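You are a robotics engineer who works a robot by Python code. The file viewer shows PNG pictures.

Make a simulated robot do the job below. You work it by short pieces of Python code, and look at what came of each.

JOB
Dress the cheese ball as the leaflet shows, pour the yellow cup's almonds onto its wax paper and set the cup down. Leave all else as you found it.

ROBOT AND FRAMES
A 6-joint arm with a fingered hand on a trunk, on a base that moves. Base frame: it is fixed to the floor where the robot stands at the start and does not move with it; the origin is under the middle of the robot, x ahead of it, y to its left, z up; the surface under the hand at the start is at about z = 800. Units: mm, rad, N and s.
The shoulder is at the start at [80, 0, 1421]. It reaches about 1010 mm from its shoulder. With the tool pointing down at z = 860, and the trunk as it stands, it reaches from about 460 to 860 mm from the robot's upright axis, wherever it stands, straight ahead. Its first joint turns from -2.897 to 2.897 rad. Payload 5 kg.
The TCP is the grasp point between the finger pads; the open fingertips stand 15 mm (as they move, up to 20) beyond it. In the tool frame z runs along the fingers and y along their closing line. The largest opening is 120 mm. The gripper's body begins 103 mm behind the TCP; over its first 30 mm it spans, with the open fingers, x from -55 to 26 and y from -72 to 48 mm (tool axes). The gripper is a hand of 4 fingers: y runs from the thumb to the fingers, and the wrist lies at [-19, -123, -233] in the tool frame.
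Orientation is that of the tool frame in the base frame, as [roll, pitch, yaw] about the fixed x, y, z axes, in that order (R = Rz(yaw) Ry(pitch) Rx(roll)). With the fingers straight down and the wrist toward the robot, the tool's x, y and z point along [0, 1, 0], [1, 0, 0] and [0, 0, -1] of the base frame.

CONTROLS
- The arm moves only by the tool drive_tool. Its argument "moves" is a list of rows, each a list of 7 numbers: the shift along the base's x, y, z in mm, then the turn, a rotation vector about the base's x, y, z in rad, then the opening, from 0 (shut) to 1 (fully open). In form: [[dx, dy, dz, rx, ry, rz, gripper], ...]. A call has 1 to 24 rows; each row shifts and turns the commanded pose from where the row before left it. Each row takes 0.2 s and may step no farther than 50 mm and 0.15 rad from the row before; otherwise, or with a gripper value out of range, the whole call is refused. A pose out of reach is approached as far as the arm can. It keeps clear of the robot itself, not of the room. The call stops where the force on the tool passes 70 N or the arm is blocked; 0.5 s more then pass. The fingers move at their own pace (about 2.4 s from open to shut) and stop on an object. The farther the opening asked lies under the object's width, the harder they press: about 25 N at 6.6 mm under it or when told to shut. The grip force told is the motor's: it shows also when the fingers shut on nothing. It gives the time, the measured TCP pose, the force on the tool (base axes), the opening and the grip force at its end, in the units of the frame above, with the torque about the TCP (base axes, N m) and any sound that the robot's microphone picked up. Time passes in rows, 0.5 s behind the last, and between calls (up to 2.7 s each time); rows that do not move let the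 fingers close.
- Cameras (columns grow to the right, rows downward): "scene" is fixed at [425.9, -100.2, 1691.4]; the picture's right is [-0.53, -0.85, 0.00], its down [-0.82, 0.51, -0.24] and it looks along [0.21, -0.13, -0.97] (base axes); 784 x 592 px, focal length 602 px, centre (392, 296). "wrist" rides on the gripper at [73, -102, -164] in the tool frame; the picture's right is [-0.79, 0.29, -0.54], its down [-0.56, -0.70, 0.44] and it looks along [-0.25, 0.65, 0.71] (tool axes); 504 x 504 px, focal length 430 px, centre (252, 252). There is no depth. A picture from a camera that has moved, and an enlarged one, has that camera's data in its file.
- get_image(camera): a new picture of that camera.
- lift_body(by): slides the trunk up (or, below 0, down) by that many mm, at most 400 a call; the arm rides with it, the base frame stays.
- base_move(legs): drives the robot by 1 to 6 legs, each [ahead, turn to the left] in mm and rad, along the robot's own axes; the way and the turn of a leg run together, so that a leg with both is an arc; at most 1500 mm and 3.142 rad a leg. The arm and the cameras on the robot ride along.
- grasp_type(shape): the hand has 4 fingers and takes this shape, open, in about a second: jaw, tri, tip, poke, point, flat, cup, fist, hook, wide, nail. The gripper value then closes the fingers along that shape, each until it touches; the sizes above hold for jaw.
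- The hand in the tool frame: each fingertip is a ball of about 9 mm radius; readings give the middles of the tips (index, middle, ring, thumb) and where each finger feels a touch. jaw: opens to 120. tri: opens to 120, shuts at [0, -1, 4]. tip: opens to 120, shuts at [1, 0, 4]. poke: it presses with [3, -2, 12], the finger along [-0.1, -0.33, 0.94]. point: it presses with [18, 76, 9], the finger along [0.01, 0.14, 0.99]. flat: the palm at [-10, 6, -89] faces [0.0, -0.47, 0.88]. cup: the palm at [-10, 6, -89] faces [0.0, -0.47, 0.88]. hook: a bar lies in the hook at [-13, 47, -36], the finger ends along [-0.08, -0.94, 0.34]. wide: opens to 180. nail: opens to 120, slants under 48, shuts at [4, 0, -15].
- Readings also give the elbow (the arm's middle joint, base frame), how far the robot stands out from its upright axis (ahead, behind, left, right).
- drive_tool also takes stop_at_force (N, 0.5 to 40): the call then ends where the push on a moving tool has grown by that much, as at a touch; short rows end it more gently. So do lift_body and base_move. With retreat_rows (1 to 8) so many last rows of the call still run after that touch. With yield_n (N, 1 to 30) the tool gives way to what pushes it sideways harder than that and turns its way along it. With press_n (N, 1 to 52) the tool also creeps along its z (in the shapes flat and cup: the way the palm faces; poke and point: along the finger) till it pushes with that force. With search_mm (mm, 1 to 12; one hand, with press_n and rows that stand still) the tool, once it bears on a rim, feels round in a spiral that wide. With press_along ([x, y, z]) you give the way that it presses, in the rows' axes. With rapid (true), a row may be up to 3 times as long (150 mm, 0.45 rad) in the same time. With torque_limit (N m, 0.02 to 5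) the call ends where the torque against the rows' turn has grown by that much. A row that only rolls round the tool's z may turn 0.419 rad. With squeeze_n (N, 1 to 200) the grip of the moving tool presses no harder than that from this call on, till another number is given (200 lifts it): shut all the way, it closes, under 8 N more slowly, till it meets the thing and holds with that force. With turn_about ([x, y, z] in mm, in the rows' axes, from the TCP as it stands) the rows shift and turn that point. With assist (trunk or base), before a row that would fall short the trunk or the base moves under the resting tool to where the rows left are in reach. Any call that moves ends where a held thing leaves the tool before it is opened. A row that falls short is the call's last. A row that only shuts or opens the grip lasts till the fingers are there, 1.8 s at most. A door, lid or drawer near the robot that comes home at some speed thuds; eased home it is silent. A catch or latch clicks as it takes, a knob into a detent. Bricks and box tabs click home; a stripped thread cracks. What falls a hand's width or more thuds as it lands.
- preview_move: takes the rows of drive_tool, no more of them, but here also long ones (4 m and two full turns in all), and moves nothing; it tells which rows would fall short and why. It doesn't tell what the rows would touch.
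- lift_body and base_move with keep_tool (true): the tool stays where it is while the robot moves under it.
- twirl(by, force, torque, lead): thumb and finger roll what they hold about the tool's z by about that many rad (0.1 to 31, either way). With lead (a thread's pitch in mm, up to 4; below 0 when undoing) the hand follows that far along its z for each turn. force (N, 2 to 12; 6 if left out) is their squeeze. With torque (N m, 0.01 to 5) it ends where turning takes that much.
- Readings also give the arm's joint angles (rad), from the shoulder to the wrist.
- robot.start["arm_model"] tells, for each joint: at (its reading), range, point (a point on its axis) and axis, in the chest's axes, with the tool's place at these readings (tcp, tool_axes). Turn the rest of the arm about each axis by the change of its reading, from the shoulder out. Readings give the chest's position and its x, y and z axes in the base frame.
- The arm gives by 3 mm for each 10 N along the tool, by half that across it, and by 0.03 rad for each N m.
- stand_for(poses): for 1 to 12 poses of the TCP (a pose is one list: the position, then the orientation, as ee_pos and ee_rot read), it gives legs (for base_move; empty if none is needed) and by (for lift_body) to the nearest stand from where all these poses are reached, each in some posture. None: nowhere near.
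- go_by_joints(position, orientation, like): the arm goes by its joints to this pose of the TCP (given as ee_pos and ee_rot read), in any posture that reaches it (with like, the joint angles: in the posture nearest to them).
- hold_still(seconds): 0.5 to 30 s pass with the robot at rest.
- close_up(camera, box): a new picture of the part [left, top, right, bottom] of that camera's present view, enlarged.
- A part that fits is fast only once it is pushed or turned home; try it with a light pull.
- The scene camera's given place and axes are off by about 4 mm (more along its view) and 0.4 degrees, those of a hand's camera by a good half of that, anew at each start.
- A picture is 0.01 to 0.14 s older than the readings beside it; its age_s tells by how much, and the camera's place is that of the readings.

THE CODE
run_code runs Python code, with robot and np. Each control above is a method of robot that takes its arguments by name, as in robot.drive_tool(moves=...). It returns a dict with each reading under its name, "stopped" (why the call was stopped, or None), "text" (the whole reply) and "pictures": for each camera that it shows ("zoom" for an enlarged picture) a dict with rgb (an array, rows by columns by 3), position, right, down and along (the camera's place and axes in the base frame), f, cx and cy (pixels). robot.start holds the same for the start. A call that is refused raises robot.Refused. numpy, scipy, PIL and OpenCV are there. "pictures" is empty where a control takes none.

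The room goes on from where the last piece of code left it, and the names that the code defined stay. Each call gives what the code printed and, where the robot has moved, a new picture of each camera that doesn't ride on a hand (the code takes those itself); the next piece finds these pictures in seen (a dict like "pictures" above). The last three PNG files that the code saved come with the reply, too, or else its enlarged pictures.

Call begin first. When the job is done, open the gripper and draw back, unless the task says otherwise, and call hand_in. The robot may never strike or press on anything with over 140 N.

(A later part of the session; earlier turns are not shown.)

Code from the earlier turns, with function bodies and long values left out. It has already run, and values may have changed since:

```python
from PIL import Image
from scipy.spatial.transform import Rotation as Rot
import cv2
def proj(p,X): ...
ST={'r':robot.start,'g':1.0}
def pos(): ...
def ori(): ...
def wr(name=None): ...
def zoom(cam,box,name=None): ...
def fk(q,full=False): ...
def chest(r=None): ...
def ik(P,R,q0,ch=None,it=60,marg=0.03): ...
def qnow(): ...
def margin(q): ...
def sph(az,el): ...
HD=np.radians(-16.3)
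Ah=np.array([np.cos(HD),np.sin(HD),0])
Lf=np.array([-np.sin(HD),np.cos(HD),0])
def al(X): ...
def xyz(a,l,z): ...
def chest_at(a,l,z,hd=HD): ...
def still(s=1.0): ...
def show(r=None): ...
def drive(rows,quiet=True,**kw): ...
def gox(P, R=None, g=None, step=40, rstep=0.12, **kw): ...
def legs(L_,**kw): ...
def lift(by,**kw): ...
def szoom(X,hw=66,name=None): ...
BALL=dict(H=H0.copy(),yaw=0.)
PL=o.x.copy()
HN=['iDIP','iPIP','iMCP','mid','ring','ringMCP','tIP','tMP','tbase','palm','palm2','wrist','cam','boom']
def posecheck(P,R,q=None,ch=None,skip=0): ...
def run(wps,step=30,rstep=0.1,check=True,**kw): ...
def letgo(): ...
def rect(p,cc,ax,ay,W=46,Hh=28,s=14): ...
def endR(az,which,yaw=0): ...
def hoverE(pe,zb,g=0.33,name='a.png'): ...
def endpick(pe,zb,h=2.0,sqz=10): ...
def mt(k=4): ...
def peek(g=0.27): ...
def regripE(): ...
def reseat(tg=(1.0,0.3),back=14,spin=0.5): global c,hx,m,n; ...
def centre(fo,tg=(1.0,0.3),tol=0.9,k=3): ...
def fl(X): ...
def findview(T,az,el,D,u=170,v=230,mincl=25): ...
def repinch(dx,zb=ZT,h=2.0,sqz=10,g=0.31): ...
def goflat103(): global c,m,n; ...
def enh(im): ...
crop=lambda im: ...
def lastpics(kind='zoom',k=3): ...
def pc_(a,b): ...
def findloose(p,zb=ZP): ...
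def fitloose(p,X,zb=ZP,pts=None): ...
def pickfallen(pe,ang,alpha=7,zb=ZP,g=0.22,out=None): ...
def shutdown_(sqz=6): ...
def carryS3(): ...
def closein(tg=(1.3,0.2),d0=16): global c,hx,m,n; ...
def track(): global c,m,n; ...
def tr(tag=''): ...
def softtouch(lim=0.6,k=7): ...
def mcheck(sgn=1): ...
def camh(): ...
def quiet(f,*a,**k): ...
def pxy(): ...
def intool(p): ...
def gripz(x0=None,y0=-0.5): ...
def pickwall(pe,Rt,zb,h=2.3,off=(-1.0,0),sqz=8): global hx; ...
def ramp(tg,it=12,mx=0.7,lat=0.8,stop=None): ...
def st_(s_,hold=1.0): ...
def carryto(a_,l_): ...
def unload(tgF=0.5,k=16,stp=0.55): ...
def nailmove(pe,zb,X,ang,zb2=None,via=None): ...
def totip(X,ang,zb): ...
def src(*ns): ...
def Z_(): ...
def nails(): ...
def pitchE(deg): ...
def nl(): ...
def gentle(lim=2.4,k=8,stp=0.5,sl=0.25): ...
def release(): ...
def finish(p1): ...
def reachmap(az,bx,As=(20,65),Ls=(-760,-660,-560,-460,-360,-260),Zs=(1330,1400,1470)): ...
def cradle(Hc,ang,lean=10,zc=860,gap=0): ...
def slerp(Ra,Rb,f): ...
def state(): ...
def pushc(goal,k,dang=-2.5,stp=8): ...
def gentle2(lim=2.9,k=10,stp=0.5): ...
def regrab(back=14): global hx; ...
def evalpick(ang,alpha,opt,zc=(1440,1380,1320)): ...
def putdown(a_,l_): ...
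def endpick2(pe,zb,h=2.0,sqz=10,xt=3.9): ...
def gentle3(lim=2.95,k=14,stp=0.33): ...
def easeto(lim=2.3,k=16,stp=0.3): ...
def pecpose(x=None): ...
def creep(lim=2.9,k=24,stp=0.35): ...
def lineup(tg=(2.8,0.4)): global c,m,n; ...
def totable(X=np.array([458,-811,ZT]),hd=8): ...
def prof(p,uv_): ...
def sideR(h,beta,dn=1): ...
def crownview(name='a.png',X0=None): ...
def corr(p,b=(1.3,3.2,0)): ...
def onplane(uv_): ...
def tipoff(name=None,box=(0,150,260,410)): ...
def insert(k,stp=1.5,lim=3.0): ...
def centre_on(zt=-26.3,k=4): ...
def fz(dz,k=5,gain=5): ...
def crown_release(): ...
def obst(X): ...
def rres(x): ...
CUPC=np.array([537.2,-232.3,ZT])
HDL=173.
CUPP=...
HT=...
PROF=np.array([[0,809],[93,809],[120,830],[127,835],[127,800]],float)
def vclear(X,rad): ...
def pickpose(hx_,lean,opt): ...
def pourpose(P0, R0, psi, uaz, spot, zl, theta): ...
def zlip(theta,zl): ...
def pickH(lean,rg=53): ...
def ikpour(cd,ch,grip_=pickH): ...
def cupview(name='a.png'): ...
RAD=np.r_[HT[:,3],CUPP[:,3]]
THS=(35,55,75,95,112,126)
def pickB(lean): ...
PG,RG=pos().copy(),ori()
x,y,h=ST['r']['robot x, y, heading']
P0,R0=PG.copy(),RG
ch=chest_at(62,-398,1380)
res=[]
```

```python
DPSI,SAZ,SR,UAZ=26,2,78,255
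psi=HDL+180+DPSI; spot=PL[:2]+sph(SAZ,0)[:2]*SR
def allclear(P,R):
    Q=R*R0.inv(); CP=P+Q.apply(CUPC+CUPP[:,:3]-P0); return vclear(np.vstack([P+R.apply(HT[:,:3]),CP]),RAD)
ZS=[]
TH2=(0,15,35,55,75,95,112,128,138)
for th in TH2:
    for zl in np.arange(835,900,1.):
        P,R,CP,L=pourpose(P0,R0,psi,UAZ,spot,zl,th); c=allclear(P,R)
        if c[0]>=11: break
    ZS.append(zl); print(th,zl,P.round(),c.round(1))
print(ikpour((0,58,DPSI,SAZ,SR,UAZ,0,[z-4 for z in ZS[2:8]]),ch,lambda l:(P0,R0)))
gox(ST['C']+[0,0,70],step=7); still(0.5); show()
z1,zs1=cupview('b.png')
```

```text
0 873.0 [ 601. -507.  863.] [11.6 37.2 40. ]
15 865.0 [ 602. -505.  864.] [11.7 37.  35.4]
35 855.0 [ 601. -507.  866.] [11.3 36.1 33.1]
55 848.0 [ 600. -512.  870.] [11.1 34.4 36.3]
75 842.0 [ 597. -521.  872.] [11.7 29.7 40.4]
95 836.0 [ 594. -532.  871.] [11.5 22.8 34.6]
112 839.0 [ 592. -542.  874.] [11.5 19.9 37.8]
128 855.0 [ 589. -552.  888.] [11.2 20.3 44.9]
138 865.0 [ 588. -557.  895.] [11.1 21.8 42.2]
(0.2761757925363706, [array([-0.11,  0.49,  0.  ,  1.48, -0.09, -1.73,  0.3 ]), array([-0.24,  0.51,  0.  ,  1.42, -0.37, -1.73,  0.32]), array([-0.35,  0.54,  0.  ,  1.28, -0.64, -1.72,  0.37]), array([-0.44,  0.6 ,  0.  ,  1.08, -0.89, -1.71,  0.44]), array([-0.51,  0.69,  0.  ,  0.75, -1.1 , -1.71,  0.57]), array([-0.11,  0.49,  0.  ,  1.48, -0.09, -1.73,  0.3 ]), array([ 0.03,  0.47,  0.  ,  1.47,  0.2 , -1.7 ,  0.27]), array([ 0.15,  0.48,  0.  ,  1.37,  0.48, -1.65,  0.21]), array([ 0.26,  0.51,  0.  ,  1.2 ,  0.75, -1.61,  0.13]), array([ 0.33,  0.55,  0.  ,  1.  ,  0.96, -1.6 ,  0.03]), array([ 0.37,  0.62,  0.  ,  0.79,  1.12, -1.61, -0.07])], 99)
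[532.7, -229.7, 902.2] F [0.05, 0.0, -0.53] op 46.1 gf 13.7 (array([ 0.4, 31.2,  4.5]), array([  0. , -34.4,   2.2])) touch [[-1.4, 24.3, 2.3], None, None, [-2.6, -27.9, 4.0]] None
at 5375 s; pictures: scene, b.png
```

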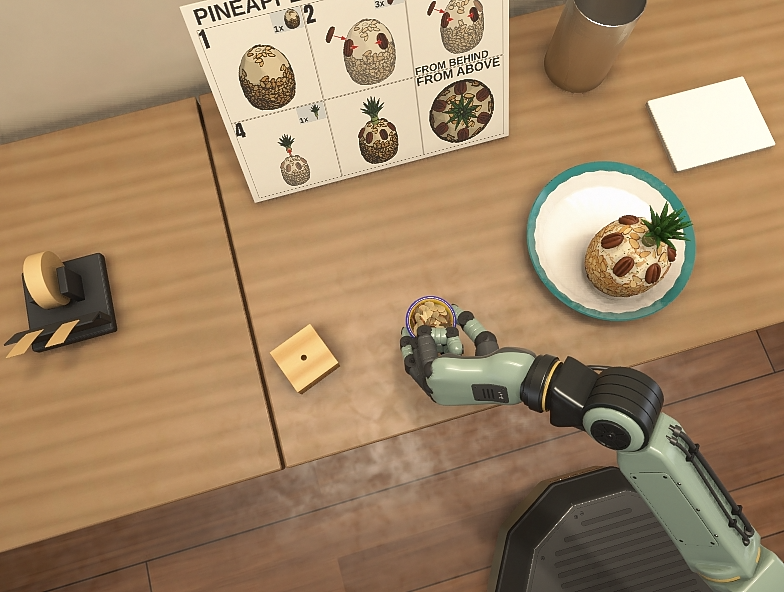

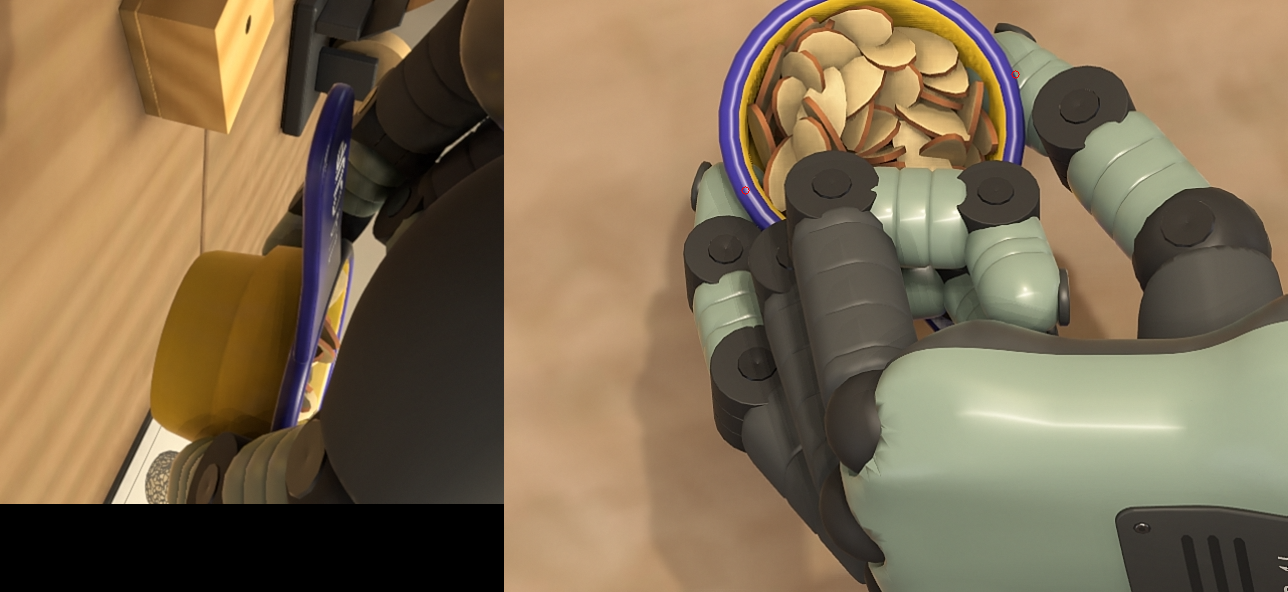

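```python
_obst_cup=obst
def obst(X):
    d=_obst_cup(X); d.pop('cup',None); return d
print(obst(xyz(600,0,900)).keys())
DY=UAZ-psi; print(DY)
def Ry_(phi): return Rot.from_euler('z',phi,degrees=True)*R0
def simpath(wps,q,ch,p,R,verbose=False):
    out=dict(mg=9,q5=9,jump=0,cl=(999,),vc=np.full(3,999.),ok=True,q3=9)
    for P1,R1 in wps:
        P1=np.array(P1,float); rv=(R1*R.inv()).as_rotvec(); N=int(max(np.linalg.norm(P1-p)/15,np.linalg.norm(rv)/0.06))+1
        for i in range(1,N+1):
            Pi=p+(P1-p)*i/N; Ri=Rot.from_rotvec(rv*i/N)*R; qn,ok=ik(Pi,Ri,q,ch,it=100)
            out['jump']=max(out['jump'],np.abs(qn-q).max()); q=qn; out['ok']&=ok; out['mg']=min(out['mg'],margin(q)); out['q5']=min(out['q5'],abs(q[5])); out['q3']=min(out['q3'],q[3])
            out['cl']=min(out['cl'],posecheck(Pi,Ri,q,ch,skip=9)); out['vc']=np.minimum(out['vc'],allclear(Pi,Ri))
        if verbose: print(P1.round(),q.round(2))
        p,R=P1,R1
    return out,q
Pn=ST['C'].copy()
chB=chest_at(62,-398,1380,hd=np.radians(-17.07))
qB,ok=ik(Pn,R0,qnow(),chB,it=200); print(qB,ok,margin(qB),posecheck(Pn,R0,qB,chB))
for nm,ch_,q_ in (('now',chest(),qnow()),('fwd',chB,qB)):
  for mid in ([533,-230,902],[560,-300,902],[580,-360,902],[540,-330,902],[600,-280,902]):
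    o,q=simpath([(mid,Ry_(DY*0.45)),([600,-390,902],Ry_(DY)),([612,-507,890],Ry_(DY))],q_,ch_,Pn,R0)
    print(nm,mid,{k:(np.round(v,2) if k!='cl' else v) for k,v in o.items()},q.round(2))
```

```text
dict_keys(['table', 'plate', 'ball', 'tumbler', 'leaflet', 'wall', 'crown', 'pec223', 'pec103', 'pec163', 'pec283', 'pec343', 'pec43', 'top'])
-124.0
[-0.597 -0.126  0.     2.026  0.378 -0.825 -1.605] True 0.5397899798742691 (102, 'iDIP', 'table')
Traceback (most recent call last):
  File "code456", line 24, in <module>
    print(nm,mid,{k:(np.round(v,2) if k!='cl' else v) for k,v in o.items()},q.round(2))
                     ~~~~~~~~^^^^^
numpy._core._exceptions._UFuncOutputCastingError: Cannot cast ufunc 'multiply' output from dtype('float64') to dtype('bool') with casting rule 'same_kind'
at 5375 s; pictures: none, as the robot has not moved
```

```python
def fo(o): return {k:(np.round(v,2) if k not in('cl','ok') else v) for k,v in o.items()}
for nm,ch_,q_ in (('now',chest(),qnow()),('fwd',chB,qB)):
  for mid in ([533,-230,902],[560,-300,902],[580,-360,902],[540,-330,902],[600,-280,902]):
    o,q=simpath([(mid,Ry_(DY*0.45)),([600,-390,902],Ry_(DY)),([612,-507,890],Ry_(DY))],q_,ch_,Pn,R0)
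    print(nm,mid,fo(o),q.round(2))
```

```text
now [533, -230, 902] {'mg': np.float64(0.23), 'q5': np.float64(0.86), 'jump': np.float64(0.22), 'cl': (66, 'cam', 'crown'), 'vc': array([31.46, 49.09, 66.24]), 'ok': False, 'q3': np.float64(0.4)} [-0.45  0.95  0.    0.46 -1.09 -1.62  0.56]
now [560, -300, 902] {'mg': np.float64(0.23), 'q5': np.float64(0.86), 'jump': np.float64(0.22), 'cl': (73, 'cam', 'crown'), 'vc': array([31.46, 49.09, 67.1 ]), 'ok': False, 'q3': np.float64(0.4)} [-0.45  0.95  0.    0.46 -1.09 -1.62  0.56]
now [580, -360, 902] {'mg': np.float64(0.23), 'q5': np.float64(0.86), 'jump': np.float64(0.22), 'cl': (80, 'cam', 'crown'), 'vc': array([31.46, 49.09, 67.1 ]), 'ok': False, 'q3': np.float64(0.41)} [-0.45  0.95  0.    0.46 -1.09 -1.62  0.56]
now [540, -330, 902] {'mg': np.float64(0.09), 'q5': np.float64(0.87), 'jump': np.float64(0.39), 'cl': (77, 'cam', 'crown'), 'vc': array([31.46, 49.09, 67.1 ]), 'ok': False, 'q3': np.float64(0.12)} [-0.45  1.11  0.    0.12 -1.09 -1.53  0.73]
now [600, -280, 902] {'mg': np.float64(0.09), 'q5': np.float64(0.85), 'jump': np.float64(0.33), 'cl': (69, 'cam', 'crown'), 'vc': array([31.46, 49.09, 67.1 ]), 'ok': False, 'q3': np.float64(0.12)} [-0.45  1.1   0.    0.15 -1.09 -1.54  0.72]
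fwd [533, -230, 902] {'mg': np.float64(0.16), 'q5': np.float64(0.77), 'jump': np.float64(0.13), 'cl': (66, 'cam', 'crown'), 'vc': array([31.46, 49.09, 66.24]), 'ok': True, 'q3': np.float64(0.58)} [-0.52  0.72  0.    0.76 -1.11 -1.72  0.53]
fwd [560, -300, 902] {'mg': np.float64(0.16), 'q5': np.float64(0.77), 'jump': np.float64(0.13), 'cl': (73, 'cam', 'crown'), 'vc': array([31.46, 49.09, 67.1 ]), 'ok': True, 'q3': np.float64(0.58)} [-0.52  0.72  0.    0.76 -1.11 -1.72  0.53]
fwd [580, -360, 902] {'mg': np.float64(0.16), 'q5': np.float64(0.77), 'jump': np.float64(0.13), 'cl': (80, 'cam', 'crown'), 'vc': array([31.46, 49.09, 67.1 ]), 'ok': True, 'q3': np.float64(0.58)} [-0.52  0.72  0.    0.76 -1.11 -1.72  0.53]
fwd [540, -330, 902] {'mg': np.float64(0.16), 'q5': np.float64(0.77), 'jump': np.float64(0.14), 'cl': (77, 'cam', 'crown'), 'vc': array([31.46, 49.09, 67.1 ]), 'ok': True, 'q3': np.float64(0.58)} [-0.52  0.72  0.    0.76 -1.11 -1.72  0.53]
fwd [600, -280, 902] {'mg': np.float64(0.16), 'q5': np.float64(0.77), 'jump': np.float64(0.11), 'cl': (69, 'cam', 'crown'), 'vc': array([31.46, 49.09, 67.1 ]), 'ok': True, 'q3': np.float64(0.58)} [-0.52  0.72  0.    0.76 -1.11 -1.72  0.53]
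at 5375 s; pictures: none, as the robot has not moved
```

```python
lift(38,keep_tool=True); show()
legs([[99,0]],keep_tool=True); still(0.5); show(); print(qnow(), ST['r']['chest position'],ST['r']['elbow'], ST['r'].get('stands out'))
print((ori()*R0.inv()).as_rotvec(degrees=True))
z1,zs1=cupview('b.png')
```

```text
chest z 1375.4 None
[531.4, -229.2, 899.6] F [0.1, -0.5, -0.4] op 46.1 gf 13.7 (array([ 0.4, 31.2,  4.5]), array([  0. , -34.4,   2.2])) touch [[-1.3, 25.2, 2.9], None, None, [-2.2, -28.2, 3.9]] None
base [  60.511 -395.41     0.   ] -17.01684651538545 None
[530.3, -228.8, 902.1] F [0.21, -0.05, -0.78] op 46.1 gf 14.0 (array([ 0.4, 31.2,  4.5]), array([  0. , -34.4,   2.2])) touch [[-0.8, 25.0, 2.9], None, None, [-2.2, -28.4, 4.4]] None
[-0.592 -0.122  0.     2.03   0.384 -0.834 -1.611] [-56.3, -397.4, 1374.6] [11.9, -424.8, 967.1] [537.0, 296.0, 387.0, 338.0]
[0. 0. 0.]
at 5383 s; pictures: scene, b.png
```

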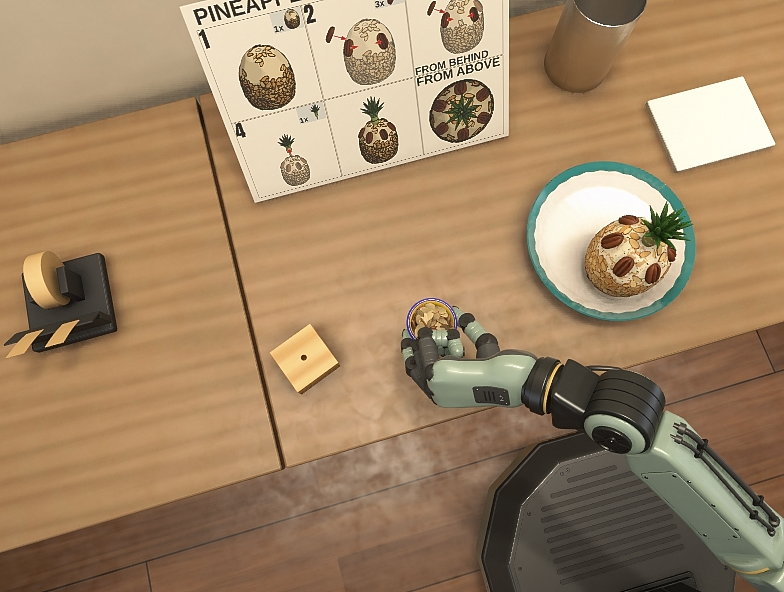

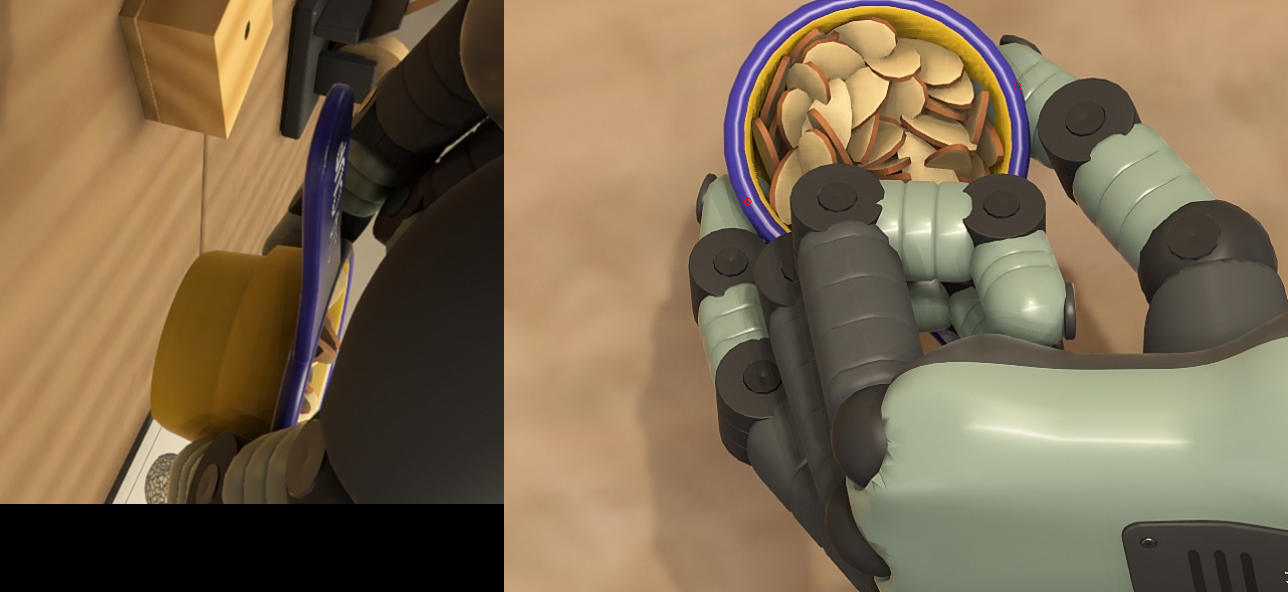

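```python
wps=[([560,-300,902],Ry_(-56)),([595,-390,902],Ry_(-105))]
o,q=simpath(wps+[([608,-507,890],Ry_(DY))],qnow(),chest(),ST['C'],ST['CR']); print(fo(o))
assert o['ok'] and o['vc'].min()>20
def cupzoom(name,hw=90):
    z=zoom('wrist',[110,160,370,420]); Q=ori()*R0.inv(); c=pos()+Q.apply(CUPC+[0,0,25]-P0); zs=szoom(c,hw)
    Image.fromarray(np.hstack([np.vstack([z['rgb'],np.zeros((88,504,3),np.uint8)]),zs['rgb']])).save(name); return z,zs
run(wps,step=8,rstep=0.05,check=False); still(0.7); show(); print(qnow(),ST['r']['chest position'],ST['r']['elbow'])
cupzoom('a.png');
```

```text
{'mg': np.float64(0.28), 'q5': np.float64(0.78), 'jump': np.float64(0.11), 'cl': (87, 'cam', 'crown'), 'vc': array([32.23, 45.18, 67.1 ]), 'ok': True, 'q3': np.float64(0.79)}
[594.4, -391.9, 903.3] F [-0.21, 0.34, -0.54] op 46.1 gf 13.8 (array([ 0.4, 31.2,  4.5]), array([  0. , -34.4,   2.2])) touch [[0.1, 24.7, 3.2], None, None, [-2.3, -27.9, 4.6]] None
[-0.737  0.546  0.     1.127 -1.14  -1.703  0.311] [-56.3, -397.3, 1374.6] [242.8, -315.8, 1047.2]
at 5392 s; pictures: scene, a.png
```

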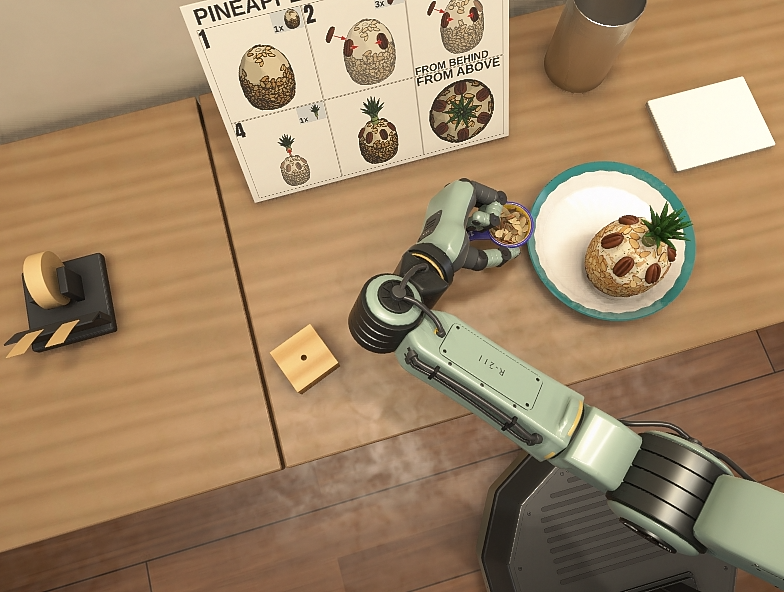

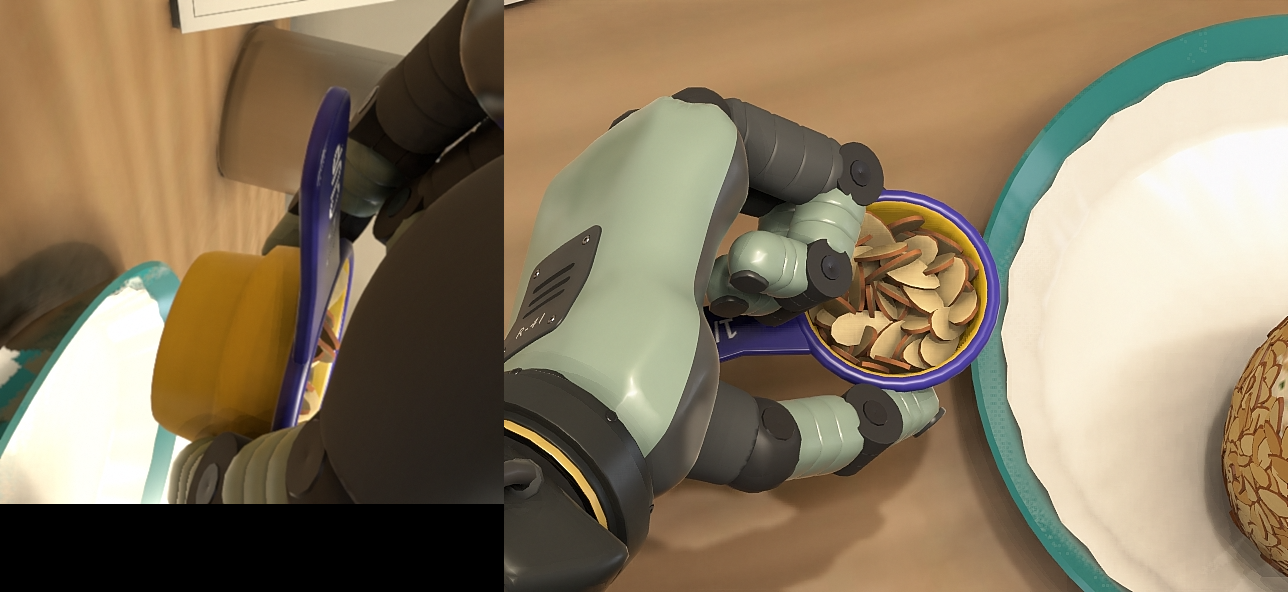

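```python
ZL=lambda th: float(np.interp(th,TH2,ZS))
def PP(th,dz=0,sp=None): return pourpose(P0,R0,psi,UAZ,spot if sp is None else sp,ZL(th)+dz,th)
P,R,CP,L=PP(0,18)
wps=[([606,-470,895],Ry_(-118)),(P,R)]
o,q=simpath(wps,qnow(),chest(),ST['C'],ST['CR']); print(fo(o))
assert o['ok'] and o['vc'].min()>20
run(wps,step=7,rstep=0.04,check=False); still(0.7); show(); print(qnow(),ST['r']['chest position'],ST['r']['elbow'])
def pourview(name,over=True):
    z=zoom('wrist',[40,130,370,460]); zs=szoom(xyz(660,-365,850),110); im=zs['rgb'].copy()
    if over:
        Q=ori()*R0.inv(); CP=pos()+Q.apply(CUPC+CUPP[:16,:3]-P0)
        for X in CP: uv=proj(zs,X); cv2.circle(im,(int(uv[0]),int(uv[1])),2,(255,0,0),-1)
        for a in range(0,360,15):
            uv=proj(zs,np.r_[PL[:2],835]+sph(a,0)*127); cv2.circle(im,(int(uv[0]),int(uv[1])),2,(255,0,255),-1)
            uv=proj(zs,np.r_[PL[:2],808]+sph(a,0)*93); cv2.circle(im,(int(uv[0]),int(uv[1])),1,(0,0,255),-1)
        uv=proj(zs,np.r_[spot+sph(UAZ,0)[:2]*15,808]); cv2.drawMarker(im,(int(uv[0]),int(uv[1])),(0,160,0),cv2.MARKER_CROSS,10,1)
    Image.fromarray(np.hstack([np.vstack([z['rgb'],np.zeros((88,504,3),np.uint8)]),im])).save(name); return z,zs
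pourview('a.png');
```

```text
{'mg': np.float64(0.28), 'q5': np.float64(1.71), 'jump': np.float64(0.04), 'cl': (79, 'cam', 'table'), 'vc': array([26.29, 37.54, 58.  ]), 'ok': True, 'q3': np.float64(0.8)}
[600.9, -506.0, 882.7] F [0.09, 0.4, -0.34] op 45.8 gf 13.4 (array([ 0.4, 31.2,  4.5]), array([  0. , -34.4,   2.2])) touch [[-2.1, 24.9, 3.1], None, None, [-1.9, -28.0, 4.4]] None
[-0.517  0.696  0.     0.794 -1.112 -1.728  0.525] [-56.2, -397.4, 1374.6] [301.2, -354.5, 1085.8]
at 5397 s; pictures: scene, a.png
```

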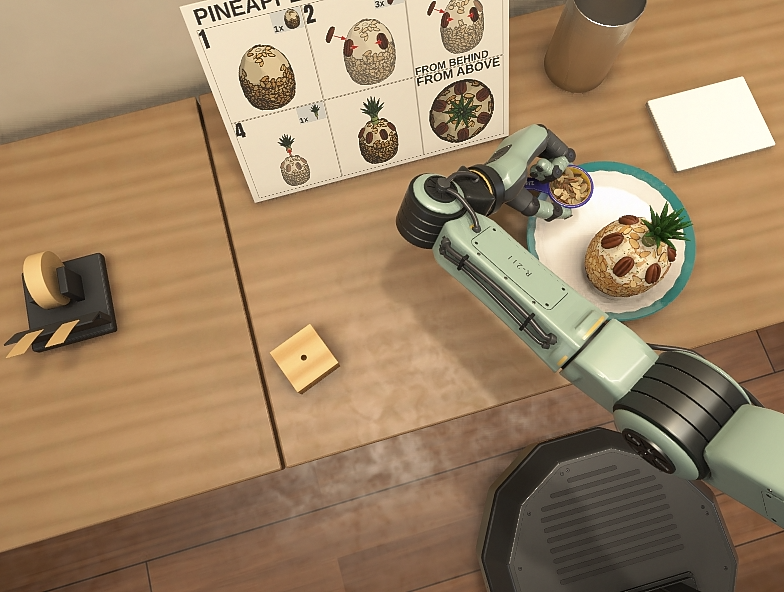

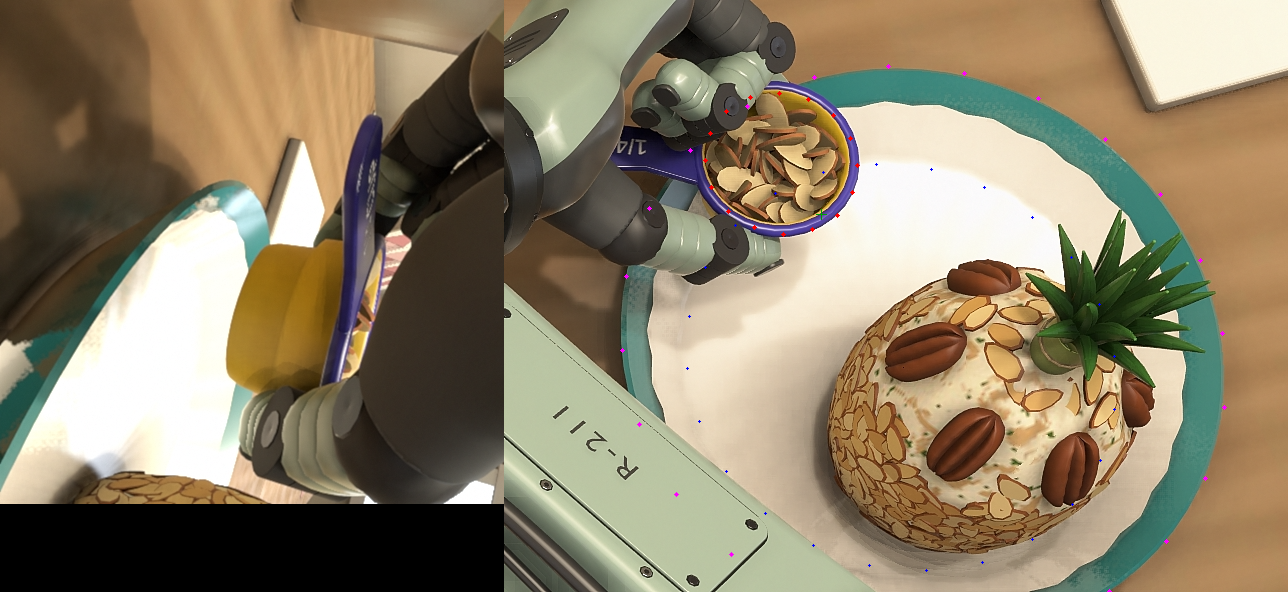

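```python
def armclear(q,ch):
    cp,cR=ch; pts=fk(q,True)[2]@cR.T+cp; best=(999,)
    for tt in np.linspace(0,1,21):
        X=pts[2]+(pts[4]-pts[2])*tt; o=obst(X); 
        for k in ('top','ball','table','leaflet','tumbler'):
            if o[k]<best[0]: best=(round(float(o[k])),k,round(tt,2),X.round().tolist())
    return best,pts
q=qnow(); ch=chest()
print((fk(q,True)[2]@ch[1].T+ch[0]).round())
for th in range(0,140,10):
    P,R,CP,L=PP(th); q,ok=ik(P,R,q,ch,it=200); b,pts=armclear(q,ch)
    print(th,ok,round(margin(q),2),b,'elbow',pts[2].round(),'wrist',pts[4].round(),posecheck(P,R,q,ch,skip=8))
```

```text
[[  20. -421. 1480.]
 [  20. -421. 1375.]
 [ 304. -358. 1087.]
 [ 407. -335. 1040.]
 [ 632. -285. 1021.]
 [ 632. -348.  991.]]
0 True 0.31 (170, 'top', np.float64(0.4), [438.0, -328.0, 1057.0]) elbow [ 309. -357. 1092.] wrist [ 632. -285. 1004.] (61, 'cam', 'table')
10 True 0.31 (154, 'top', np.float64(0.45), [440.0, -344.0, 1057.0]) elbow [ 289. -372. 1071.] wrist [ 625. -311. 1041.] (79, 'tbase', 'plate')
20 True 0.3 (136, 'top', np.float64(0.5), [446.0, -365.0, 1065.0]) elbow [ 277. -387. 1058.] wrist [ 616. -343. 1073.] (82, 'forearm', 'top')
30 True 0.28 (116, 'top', np.float64(0.55), [454.0, -392.0, 1077.0]) elbow [ 268. -404. 1050.] wrist [ 606. -381. 1099.] (59, 'forearm', 'top')
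40 True 0.27 (97, 'top', np.float64(0.6), [461.0, -423.0, 1088.0]) elbow [ 260. -422. 1044.] wrist [ 594. -424. 1118.] (38, 'forearm', 'top')
50 True 0.27 (82, 'top', np.float64(0.6), [451.0, -459.0, 1093.0]) elbow [ 253. -441. 1039.] wrist [ 582. -470. 1130.] (23, 'forearm', 'top')
60 True 0.28 (73, 'top', np.float64(0.55), [424.0, -492.0, 1089.0]) elbow [ 246. -461. 1036.] wrist [ 569. -518. 1133.] (18, 'forearm', 'top')
70 True 0.29 (69, 'top', np.float64(0.55), [413.0, -528.0, 1086.0]) elbow [ 239. -480. 1034.] wrist [ 556. -566. 1128.] (14, 'forearm', 'top')
80 True 0.32 (69, 'top', np.float64(0.6), [419.0, -568.0, 1082.0]) elbow [ 232. -499. 1033.] wrist [ 544. -614. 1115.] (8, 'forearm', 'top')
90 True 0.35 (77, 'top', np.float64(0.65), [425.0, -609.0, 1072.0]) elbow [ 226. -516. 1034.] wrist [ 532. -658. 1093.] (15, 'forearm', 'top')
100 True 0.38 (95, 'top', np.float64(0.6), [401.0, -633.0, 1055.0]) elbow [ 223. -533. 1038.] wrist [ 521. -699. 1066.] (34, 'forearm', 'top')
110 True 0.4 (117, 'top', np.float64(0.55), [381.0, -652.0, 1039.0]) elbow [ 223. -551. 1044.] wrist [ 511. -735. 1034.] (57, 'forearm', 'top')
120 True 0.4 (137, 'top', np.float64(0.5), [365.0, -667.0, 1029.0]) elbow [ 228. -569. 1055.] wrist [ 503. -765. 1003.] (48, 'palm', 'plate')
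130 True 0.4 (153, 'top', np.float64(0.45), [355.0, -678.0, 1026.0]) elbow [ 238. -589. 1072.] wrist [ 497. -787.  969.] (38, 'palm', 'plate')
at 5397 s; pictures: none, as the robot has not moved
```

```python
def armclear(q,ch):
    cp,cR=ch; pts=fk(q,True)[2]@cR.T+cp; best=(999,)
    u=(pts[4]-pts[3]); u/=np.linalg.norm(u); foot=pts[3]+u*((pts[2]-pts[3])@u)
    S=[foot+(pts[4]-foot)*tt for tt in np.linspace(0,1,21)]+[pts[2],pts[5]]
    for X in S:
        o=obst(X)
        for k in ('top','ball','table','leaflet','tumbler'):
            if o[k]<best[0]: best=(round(float(o[k])),k)
    return best,pts
print(robot.start['arm_model'])
cp0,cR0=chest()
for da,dl,dz in ((0,0,0),(0,0,40),(0,0,80),(0,0,120),(0,0,160),(0,0,185),(0,150,100),(0,-150,100)):
    ch=(cp0+Ah*da+Lf*dl+[0,0,dz],cR0); q=qnow(); s=''
    for th in range(0,140,10):
        P,R,CP,L=PP(th); q,ok=ik(P,R,q,ch,it=200); b,pts=armclear(q,ch)
        s+=' %d:%s%d/%.2f'%(th,'' if ok else 'X',b[0],min(margin(q),q[3]-0.25))
    print(da,dl,dz,s)
```

```text
{'at': [0.78941, 0.33126, 0.0, 1.98496, 0.45413, -1.80327, -0.56584], 'range': [[-2.86234, 2.86234], [-1.15192, 2.16421], [0.0, 0.0], [0.03491, 2.56563], [-2.86234, 2.86234], [-2.00713, 2.00713], [-3.00197, 3.00197]], 'point': [[79.9, 0.2, 105.1], [79.9, 0.1, 0.1], [107.9, -28.1, -115.4], [199.0, -119.9, -372.3], [273.7, -195.3, -326.9], [393.3, -315.8, -170.2], [435.4, -315.9, -226.1]], 'axis': [[0.0001, -0.0001, -1.0], [-0.71, -0.7042, 0.0], [0.0, 0.0, 0.0], [-0.71, -0.7042, 0.0], [0.5174, -0.5216, 0.6784], [-0.4285, -0.8441, -0.3223], [0.6016, -0.0004, -0.7988]], 'slides': [False, False, False, False, False, False, False], 'tcp': [516.2, -296.5, -403.2], 'tool_axes': [[0.0002, 1.0, -0.0003], [1.0, -0.0002, -0.0002], [-0.0002, -0.0003, -1.0]]}
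0 0 0  0:167/0.31 10:151/0.31 20:131/0.30 30:108/0.28 40:85/0.27 50:66/0.27 60:56/0.28 70:52/0.29 80:54/0.32 90:67/0.35 100:91/0.38 110:116/0.40 120:137/0.40 130:141/0.40
0 0 40  0:174/0.11 10:156/0.39 20:136/0.38 30:116/0.37 40:96/0.37 50:80/0.37 60:72/0.38 70:68/0.39 80:68/0.42 90:76/0.45 100:95/0.47 110:118/0.48 120:138/0.48 130:141/0.13
0 0 80  0:X186/-0.19 10:X667/-0.19 20:X665/-0.19 30:X419/0.07 40:X390/0.11 50:X359/0.04 60:X383/-0.19 70:X307/0.03 80:X223/-0.19 90:X210/-0.19 100:102/0.57 110:123/0.55 120:145/0.21 130:X152/0.21
0 0 120  0:X176/-0.19 10:X178/-0.08 20:X704/-0.19 30:X388/-0.16 40:X421/-0.19 50:X340/-0.19 60:X383/0.03 70:X366/0.03 80:X360/-0.19 90:X315/0.03 100:112/0.58 110:134/0.26 120:X143/0.26 130:X143/0.26
0 0 160  0:X163/-0.19 10:X163/-0.19 20:X159/-0.18 30:X466/-0.19 40:X416/-0.19 50:X445/0.04 60:X433/0.03 70:X320/-0.19 80:X294/-0.19 90:X332/0.03 100:X131/0.03 110:X123/0.31 120:X128/0.31 130:X130/0.31
0 0 185  0:X156/-0.19 10:X155/-0.19 20:X151/-0.19 30:X447/0.03 40:X479/0.04 50:X408/0.03 60:X406/-0.19 70:X412/0.03 80:X321/0.03 90:X381/0.03 100:X99/-0.19 110:X121/-0.10 120:X126/-0.10 130:X128/-0.10
0 150 100  0:174/0.32 10:186/0.62 20:164/0.62 30:141/0.61 40:120/0.60 50:101/0.58 60:88/0.57 70:83/0.56 80:86/0.56 90:90/0.58 100:106/0.21 110:X112/0.21 120:X114/0.21 130:X111/0.21
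0 -150 100  0:X132/-0.19 10:X136/-0.19 20:X138/-0.19 30:X139/-0.00 40:119/0.48 50:101/0.57 60:88/0.59 70:83/0.62 80:86/0.67 90:98/0.72 100:119/0.76 110:140/0.61 120:156/0.39 130:X147/-0.18
at 5397 s; pictures: none, as the robot has not moved
```

```python
ch0=(cp0,cR0); q=qnow(); QT={}
for th in range(0,141,10):
    P,R,CP,L=PP(th); q,ok=ik(P,R,q,ch0,it=200); QT[th]=q
print('th  '+' '.join('%10d'%d for d in range(0,181,20)))
for th in range(0,141,10):
    P,R,CP,L=PP(th); q=QT[th]; s='%3d '%th
    for dz in range(0,181,20):
        ch=(cp0+[0,0,dz],cR0); qn,ok=ik(P,R,q,ch,it=200)
        if ok and qn[3]>0.3: q=qn; b,pts=armclear(q,ch); s+=' %4d/%.2f '%(b[0],q[3])
        else: s+='     -     '
    print(s)
print(ST['r']['text'])
```

```text
th           0         20         40         60         80        100        120        140        160        180
  0   167/0.71   169/0.58   174/0.37      -          -          -          -          -          -          -     
 10   151/0.96   153/0.88   156/0.80   160/0.69   167/0.54      -          -          -          -          -     
 20   131/1.14   133/1.08   136/1.02   140/0.94   146/0.86   151/0.76   159/0.64   164/0.45      -          -     
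 30   108/1.27   112/1.22   116/1.17   120/1.11   126/1.05   131/0.97   137/0.89   141/0.79   141/0.67   141/0.50 
 40    85/1.37    90/1.33    96/1.28   102/1.23   107/1.18   114/1.11   120/1.05   120/0.97   120/0.88   120/0.77 
 50    66/1.44    73/1.40    80/1.36    88/1.31    95/1.26   101/1.20   101/1.14   101/1.07   101/0.99   101/0.91 
 60    56/1.47    64/1.43    72/1.39    80/1.35    88/1.30    88/1.24    88/1.18    88/1.12    88/1.04    88/0.96 
 70    52/1.47    60/1.43    68/1.39    76/1.34    83/1.29    83/1.24    83/1.18    83/1.11    83/1.04    83/0.95 
 80    54/1.44    61/1.39    68/1.35    75/1.30    82/1.25    86/1.19    86/1.12    86/1.05    86/0.97    86/0.87 
 90    67/1.36    72/1.32    76/1.27    81/1.21    86/1.15    92/1.08    97/1.01    99/0.92    98/0.82    98/0.70 
100    91/1.26    93/1.21    95/1.15    99/1.08   102/1.01   107/0.93   112/0.83   117/0.71   119/0.55      -     
110   116/1.12   116/1.05   118/0.98   120/0.90   123/0.80   127/0.68   133/0.51      -          -          -     
120   137/0.95   137/0.87   138/0.77   140/0.64   145/0.46      -          -          -          -          -     
130   141/0.73   141/0.60   141/0.37      -          -          -          -          -          -          -     
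140      -          -          -          -          -          -          -          -          -          -     
clock: 5397.2
ee_pos: [600.9, -506.0, 882.7]
ee_rot: [3.137, 1.012, 0.848]
ft_force: [-0.5, 1.1, 0.6]
mean force: [0.09, 0.4, -0.34]
moment: [0.0, -0.04, 0.0]
opening: 45.8
grip_force: 13.4
shape: tip
fingertips: [[0.4, 31.2, 4.5], [-12.2, -2.9, -69.0], [-33.5, -4.7, -78.0], [0.0, -34.4, 2.2]]
touch: [[-2.1, 24.9, 3.1], -, -, [-1.9, -28.0, 4.4]]
joint angles: [-0.517, 0.696, 0.0, 0.794, -1.112, -1.728, 0.525]
elbow: [301.2, -354.5, 1085.8]
trunk travel left (down, up): [-654.0, 186.0]
robot x, y, heading: [-53.1, -396.4, -0.297]
stands out: [743.0, 296.0, 371.0, 338.0]
chest position: [-56.2, -397.4, 1374.6]
chest axes: [[0.9559, -0.2938, -0.0001], [0.2938, 0.9559, -0.0001], [0.0001, 0.0001, 1.0]]
at 5397 s; pictures: none, as the robot has not moved
```

```python
HTN=HN+['itip','ttip','iDIP2','tIP2','midtip','ringtip','midDIP','ringDIP','kn1','kn2']
def partclear(P,R):
    X=P+R.apply(HT[:,:3]); Hh=BALL['H']; rb=np.linalg.norm(X[:,:2]-Hh[:2],axis=1)
    db=np.hypot(rb,X[:,2]-np.clip(X[:,2],830,882))-57-HT[:,3]
    dc=np.hypot(np.maximum(rb-37,0),np.maximum(np.maximum(X[:,2]-1020,935-X[:,2]),0))-HT[:,3]
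    f=lambda d:[(HTN[i],int(d[i])) for i in np.argsort(d)[:3]]
    return f(db),f(dc)
for th in range(30,131,10):
    P,R,CP,L=PP(th); ch=(cp0+[0,0,100],cR0); q,ok=ik(P,R,QT[th],ch,it=200); b,pts=armclear(q,ch)
    print(th,*partclear(P,R),'cam',(P+R.apply([73,-102,-164])).round(),'p5',pts[5].round(),'p4',pts[4].round())
```

```text
30 [('ttip', 42), ('tIP2', 50), ('tIP', 53)] [('tIP', 80), ('tIP2', 81), ('tMP', 83)] cam [ 631. -344.  990.] p5 [ 612. -422. 1042.] p4 [ 606. -381. 1099.]
40 [('ttip', 40), ('tIP2', 46), ('tIP', 48)] [('tIP', 72), ('tMP', 73), ('tIP2', 75)] cam [ 624. -369. 1019.] p5 [ 604. -455. 1056.] p4 [ 594. -424. 1118.]
50 [('ttip', 37), ('tIP2', 42), ('tIP', 44)] [('palm2', 63), ('tMP', 64), ('tIP', 64)] cam [ 616. -400. 1042.] p5 [ 594. -490. 1064.] p4 [ 582. -470. 1130.]
60 [('ttip', 34), ('tIP2', 37), ('tIP', 38)] [('palm2', 51), ('tbase', 54), ('tMP', 55)] cam [ 607. -434. 1061.] p5 [ 584. -527. 1066.] p4 [ 569. -518. 1133.]
70 [('ttip', 31), ('tIP2', 33), ('tIP', 33)] [('palm2', 47), ('tbase', 47), ('tMP', 48)] cam [ 597. -471. 1073.] p5 [ 574. -564. 1061.] p4 [ 556. -566. 1129.]
80 [('ttip', 27), ('tIP', 28), ('tIP2', 29)] [('tMP', 43), ('tIP', 45), ('tbase', 45)] cam [ 586. -511. 1078.] p5 [ 565. -600. 1050.] p4 [ 543. -613. 1115.]
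90 [('tIP', 24), ('ttip', 24), ('tIP2', 25)] [('tMP', 42), ('tIP', 43), ('tbase', 48)] cam [ 576. -551. 1076.] p5 [ 556. -634. 1032.] p4 [ 532. -658. 1093.]
100 [('ttip', 22), ('tIP', 22), ('tIP2', 22)] [('tIP', 42), ('tMP', 43), ('tIP2', 50)] cam [ 565. -591. 1069.] p5 [ 547. -665. 1011.] p4 [ 521. -699. 1066.]
110 [('ttip', 20), ('tIP', 21), ('tIP2', 22)] [('tIP', 43), ('tMP', 48), ('tIP2', 50)] cam [ 555. -629. 1057.] p5 [ 540. -692.  987.] p4 [ 511. -735. 1034.]
120 [('ttip', 19), ('tIP2', 23), ('tIP', 24)] [('tIP', 44), ('tIP2', 49), ('ttip', 53)] cam [ 545. -664. 1045.] p5 [ 529. -711.  969.] p4 [ 498. -761. 1008.]
130 [('ttip', 20), ('tIP2', 26), ('tIP', 27)] [('tIP', 46), ('tIP2', 49), ('ttip', 49)] cam [ 537. -695. 1029.] p5 [ 507. -715.  963.] p4 [ 475. -770.  992.]
at 5397 s; pictures: none, as the robot has not moved
```

```python
CUR=dict(th=0,dz=18,sp=spot.copy())
def tilt(th1,dz1=0,dth=2.0,sp1=None,**kw):
    th0,dz0,sp0=CUR['th'],CUR['dz'],CUR['sp']; sp1=sp0 if sp1 is None else np.array(sp1,float)
    n=max(1,int(np.ceil(max(abs(th1-th0)/dth,abs(dz1-dz0)/4,np.linalg.norm(sp1-sp0)/4)))); p,R=ST['C'].copy(),ST['CR']; rows=[]; q=qnow(); ch=chest(); worst=999; vc=np.full(3,999.)
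    for i in range(1,n+1):
        f=i/n; P1,R1,_,_=PP(th0+(th1-th0)*f,dz0+(dz1-dz0)*f,sp0+(sp1-sp0)*f)
        q,ok=ik(P1,R1,q,ch,it=100); assert ok and q[3]>0.42,('reach',i,q); worst=min(worst,armclear(q,ch)[0][0]); vc=np.minimum(vc,allclear(P1,R1))
        rows.append(list(P1-p)+list((R1*R.inv()).as_rotvec())+[0.0]); p,R=P1,R1
    print('arm',worst,'vc',vc.round(1)); assert worst>=80 and vc[0]>5 and vc[1]>14
    r=drive(rows,**kw); assert not r['stopped'] and 'out of reach' not in r['text']
    CUR.update(th=th1,dz=dz1,sp=sp1); return r
tilt(25,10,dth=2.5); still(0.5); show()
lift(100,keep_tool=True); still(0.5); show(); print(PP(25,10)[0],qnow())
pourview('a.png');
```

```text
arm 121 vc [20.5 36.6 43.9]
[603.3, -506.1, 874.5] F [-0.42, -0.13, -0.3] op 45.8 gf 13.7 (array([ 0.4, 31.2,  4.5]), array([  0. , -34.4,   2.2])) touch [[-1.5, 24.9, 3.7], None, None, [-1.5, -28.2, 3.8]] None
chest z 1472.5 None
[603.4, -505.7, 873.4] F [-0.35, -0.12, -0.28] op 45.8 gf 14.1 (array([ 0.4, 31.2,  4.5]), array([  0. , -34.4,   2.2])) touch [[-0.4, 24.9, 3.1], None, None, [-1.9, -27.9, 4.2]] None
[ 601.647 -505.467  875.166] [-0.4    0.583  0.     0.934 -0.719 -1.513  0.559]
at 5404 s; pictures: scene, a.png
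```

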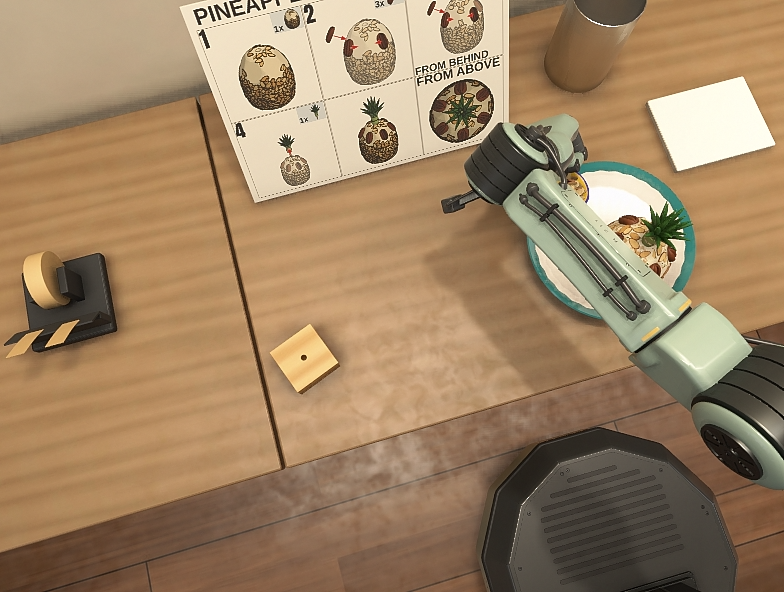

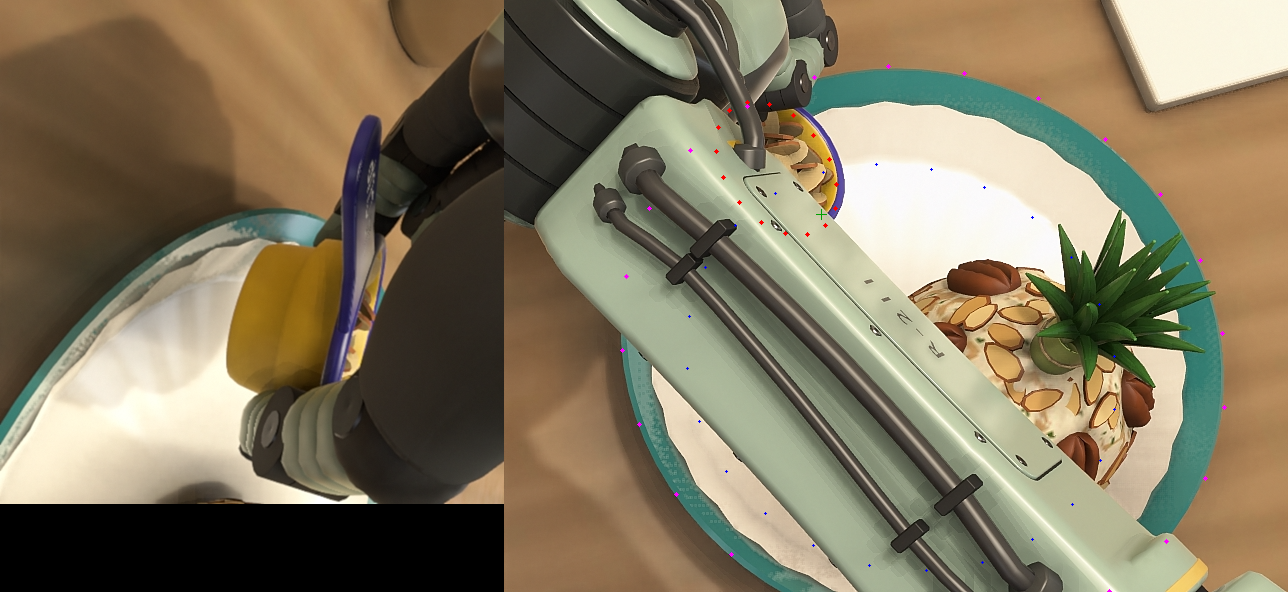

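```python
tilt(38,0,dth=1.5); tilt(50,0,dth=1.0); still(1.0); show(); print(PP(50,0)[0],qnow())
pourview('a.png',over=False); wr('w.png');
```

```text
arm 116 vc [11.2 36.  33.4]
arm 101 vc [11.1 35.1 33.5]
[600.2, -510.9, 869.7] F [-0.01, -0.1, -0.4] op 45.8 gf 13.7 (array([ 0.4, 31.2,  4.5]), array([  0. , -34.4,   2.2])) touch [[-0.7, 25.5, 2.7], None, None, [-1.8, -27.7, 4.4]] None
[ 600.234 -510.742  869.215] [-0.211  0.475  0.     1.215 -0.276 -1.485  0.387]
at 5412 s; pictures: scene, a.png, w.png
```

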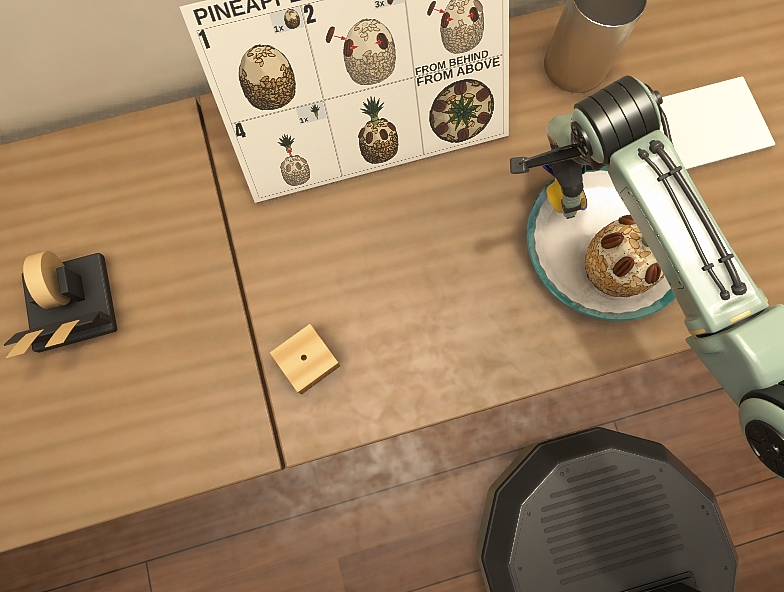

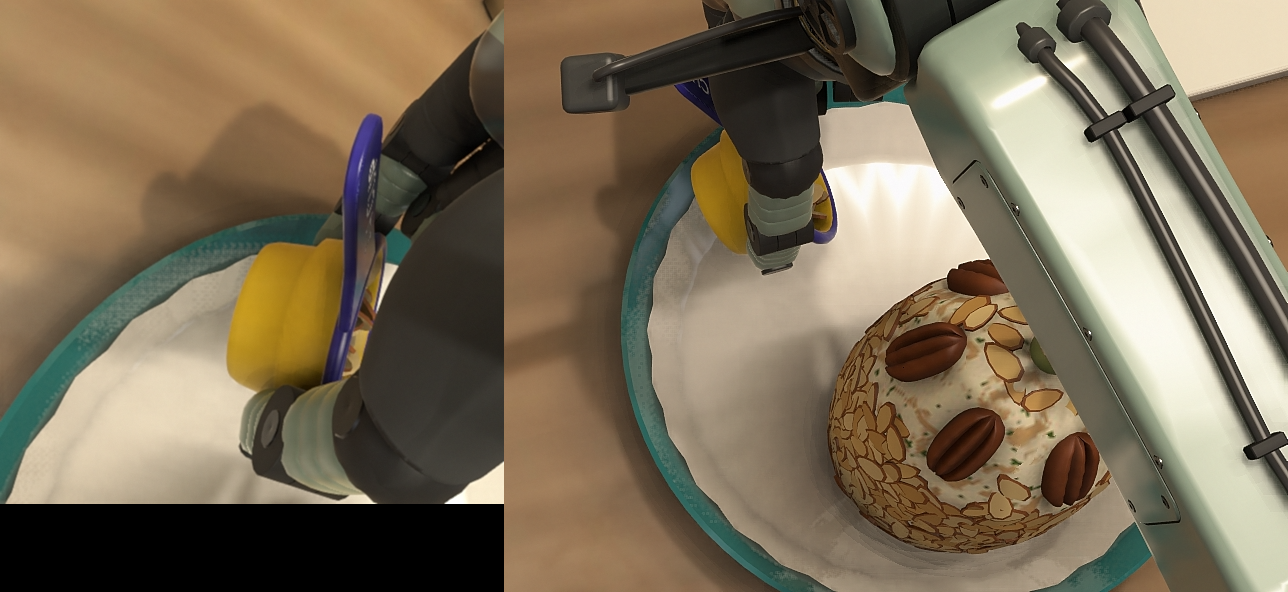

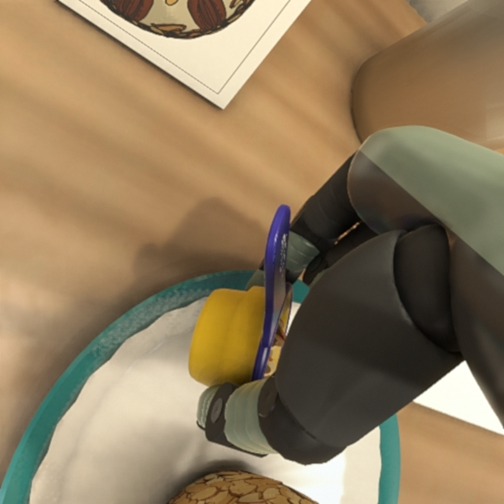

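```python
tilt(70,-2,dth=0.85); still(1.0); show(); print(PP(70,-2)[0],qnow(),ST['r'].get('sound'))
pourview('a.png',over=False);
```

```text
arm 82 vc [ 9.9 31.4 35.4]
[597.4, -519.6, 869.6] F [-0.37, -0.04, -0.35] op 45.8 gf 13.8 (array([ 0.4, 31.2,  4.5]), array([  0. , -34.4,   2.2])) touch [[-2.0, 25.2, 2.2], None, None, [-1.5, -28.0, 3.9]] None
[ 598.05  -518.892  869.886] [-0.031  0.454  0.     1.239  0.11  -1.45   0.248] None
at 5422 s; pictures: scene, a.png
```

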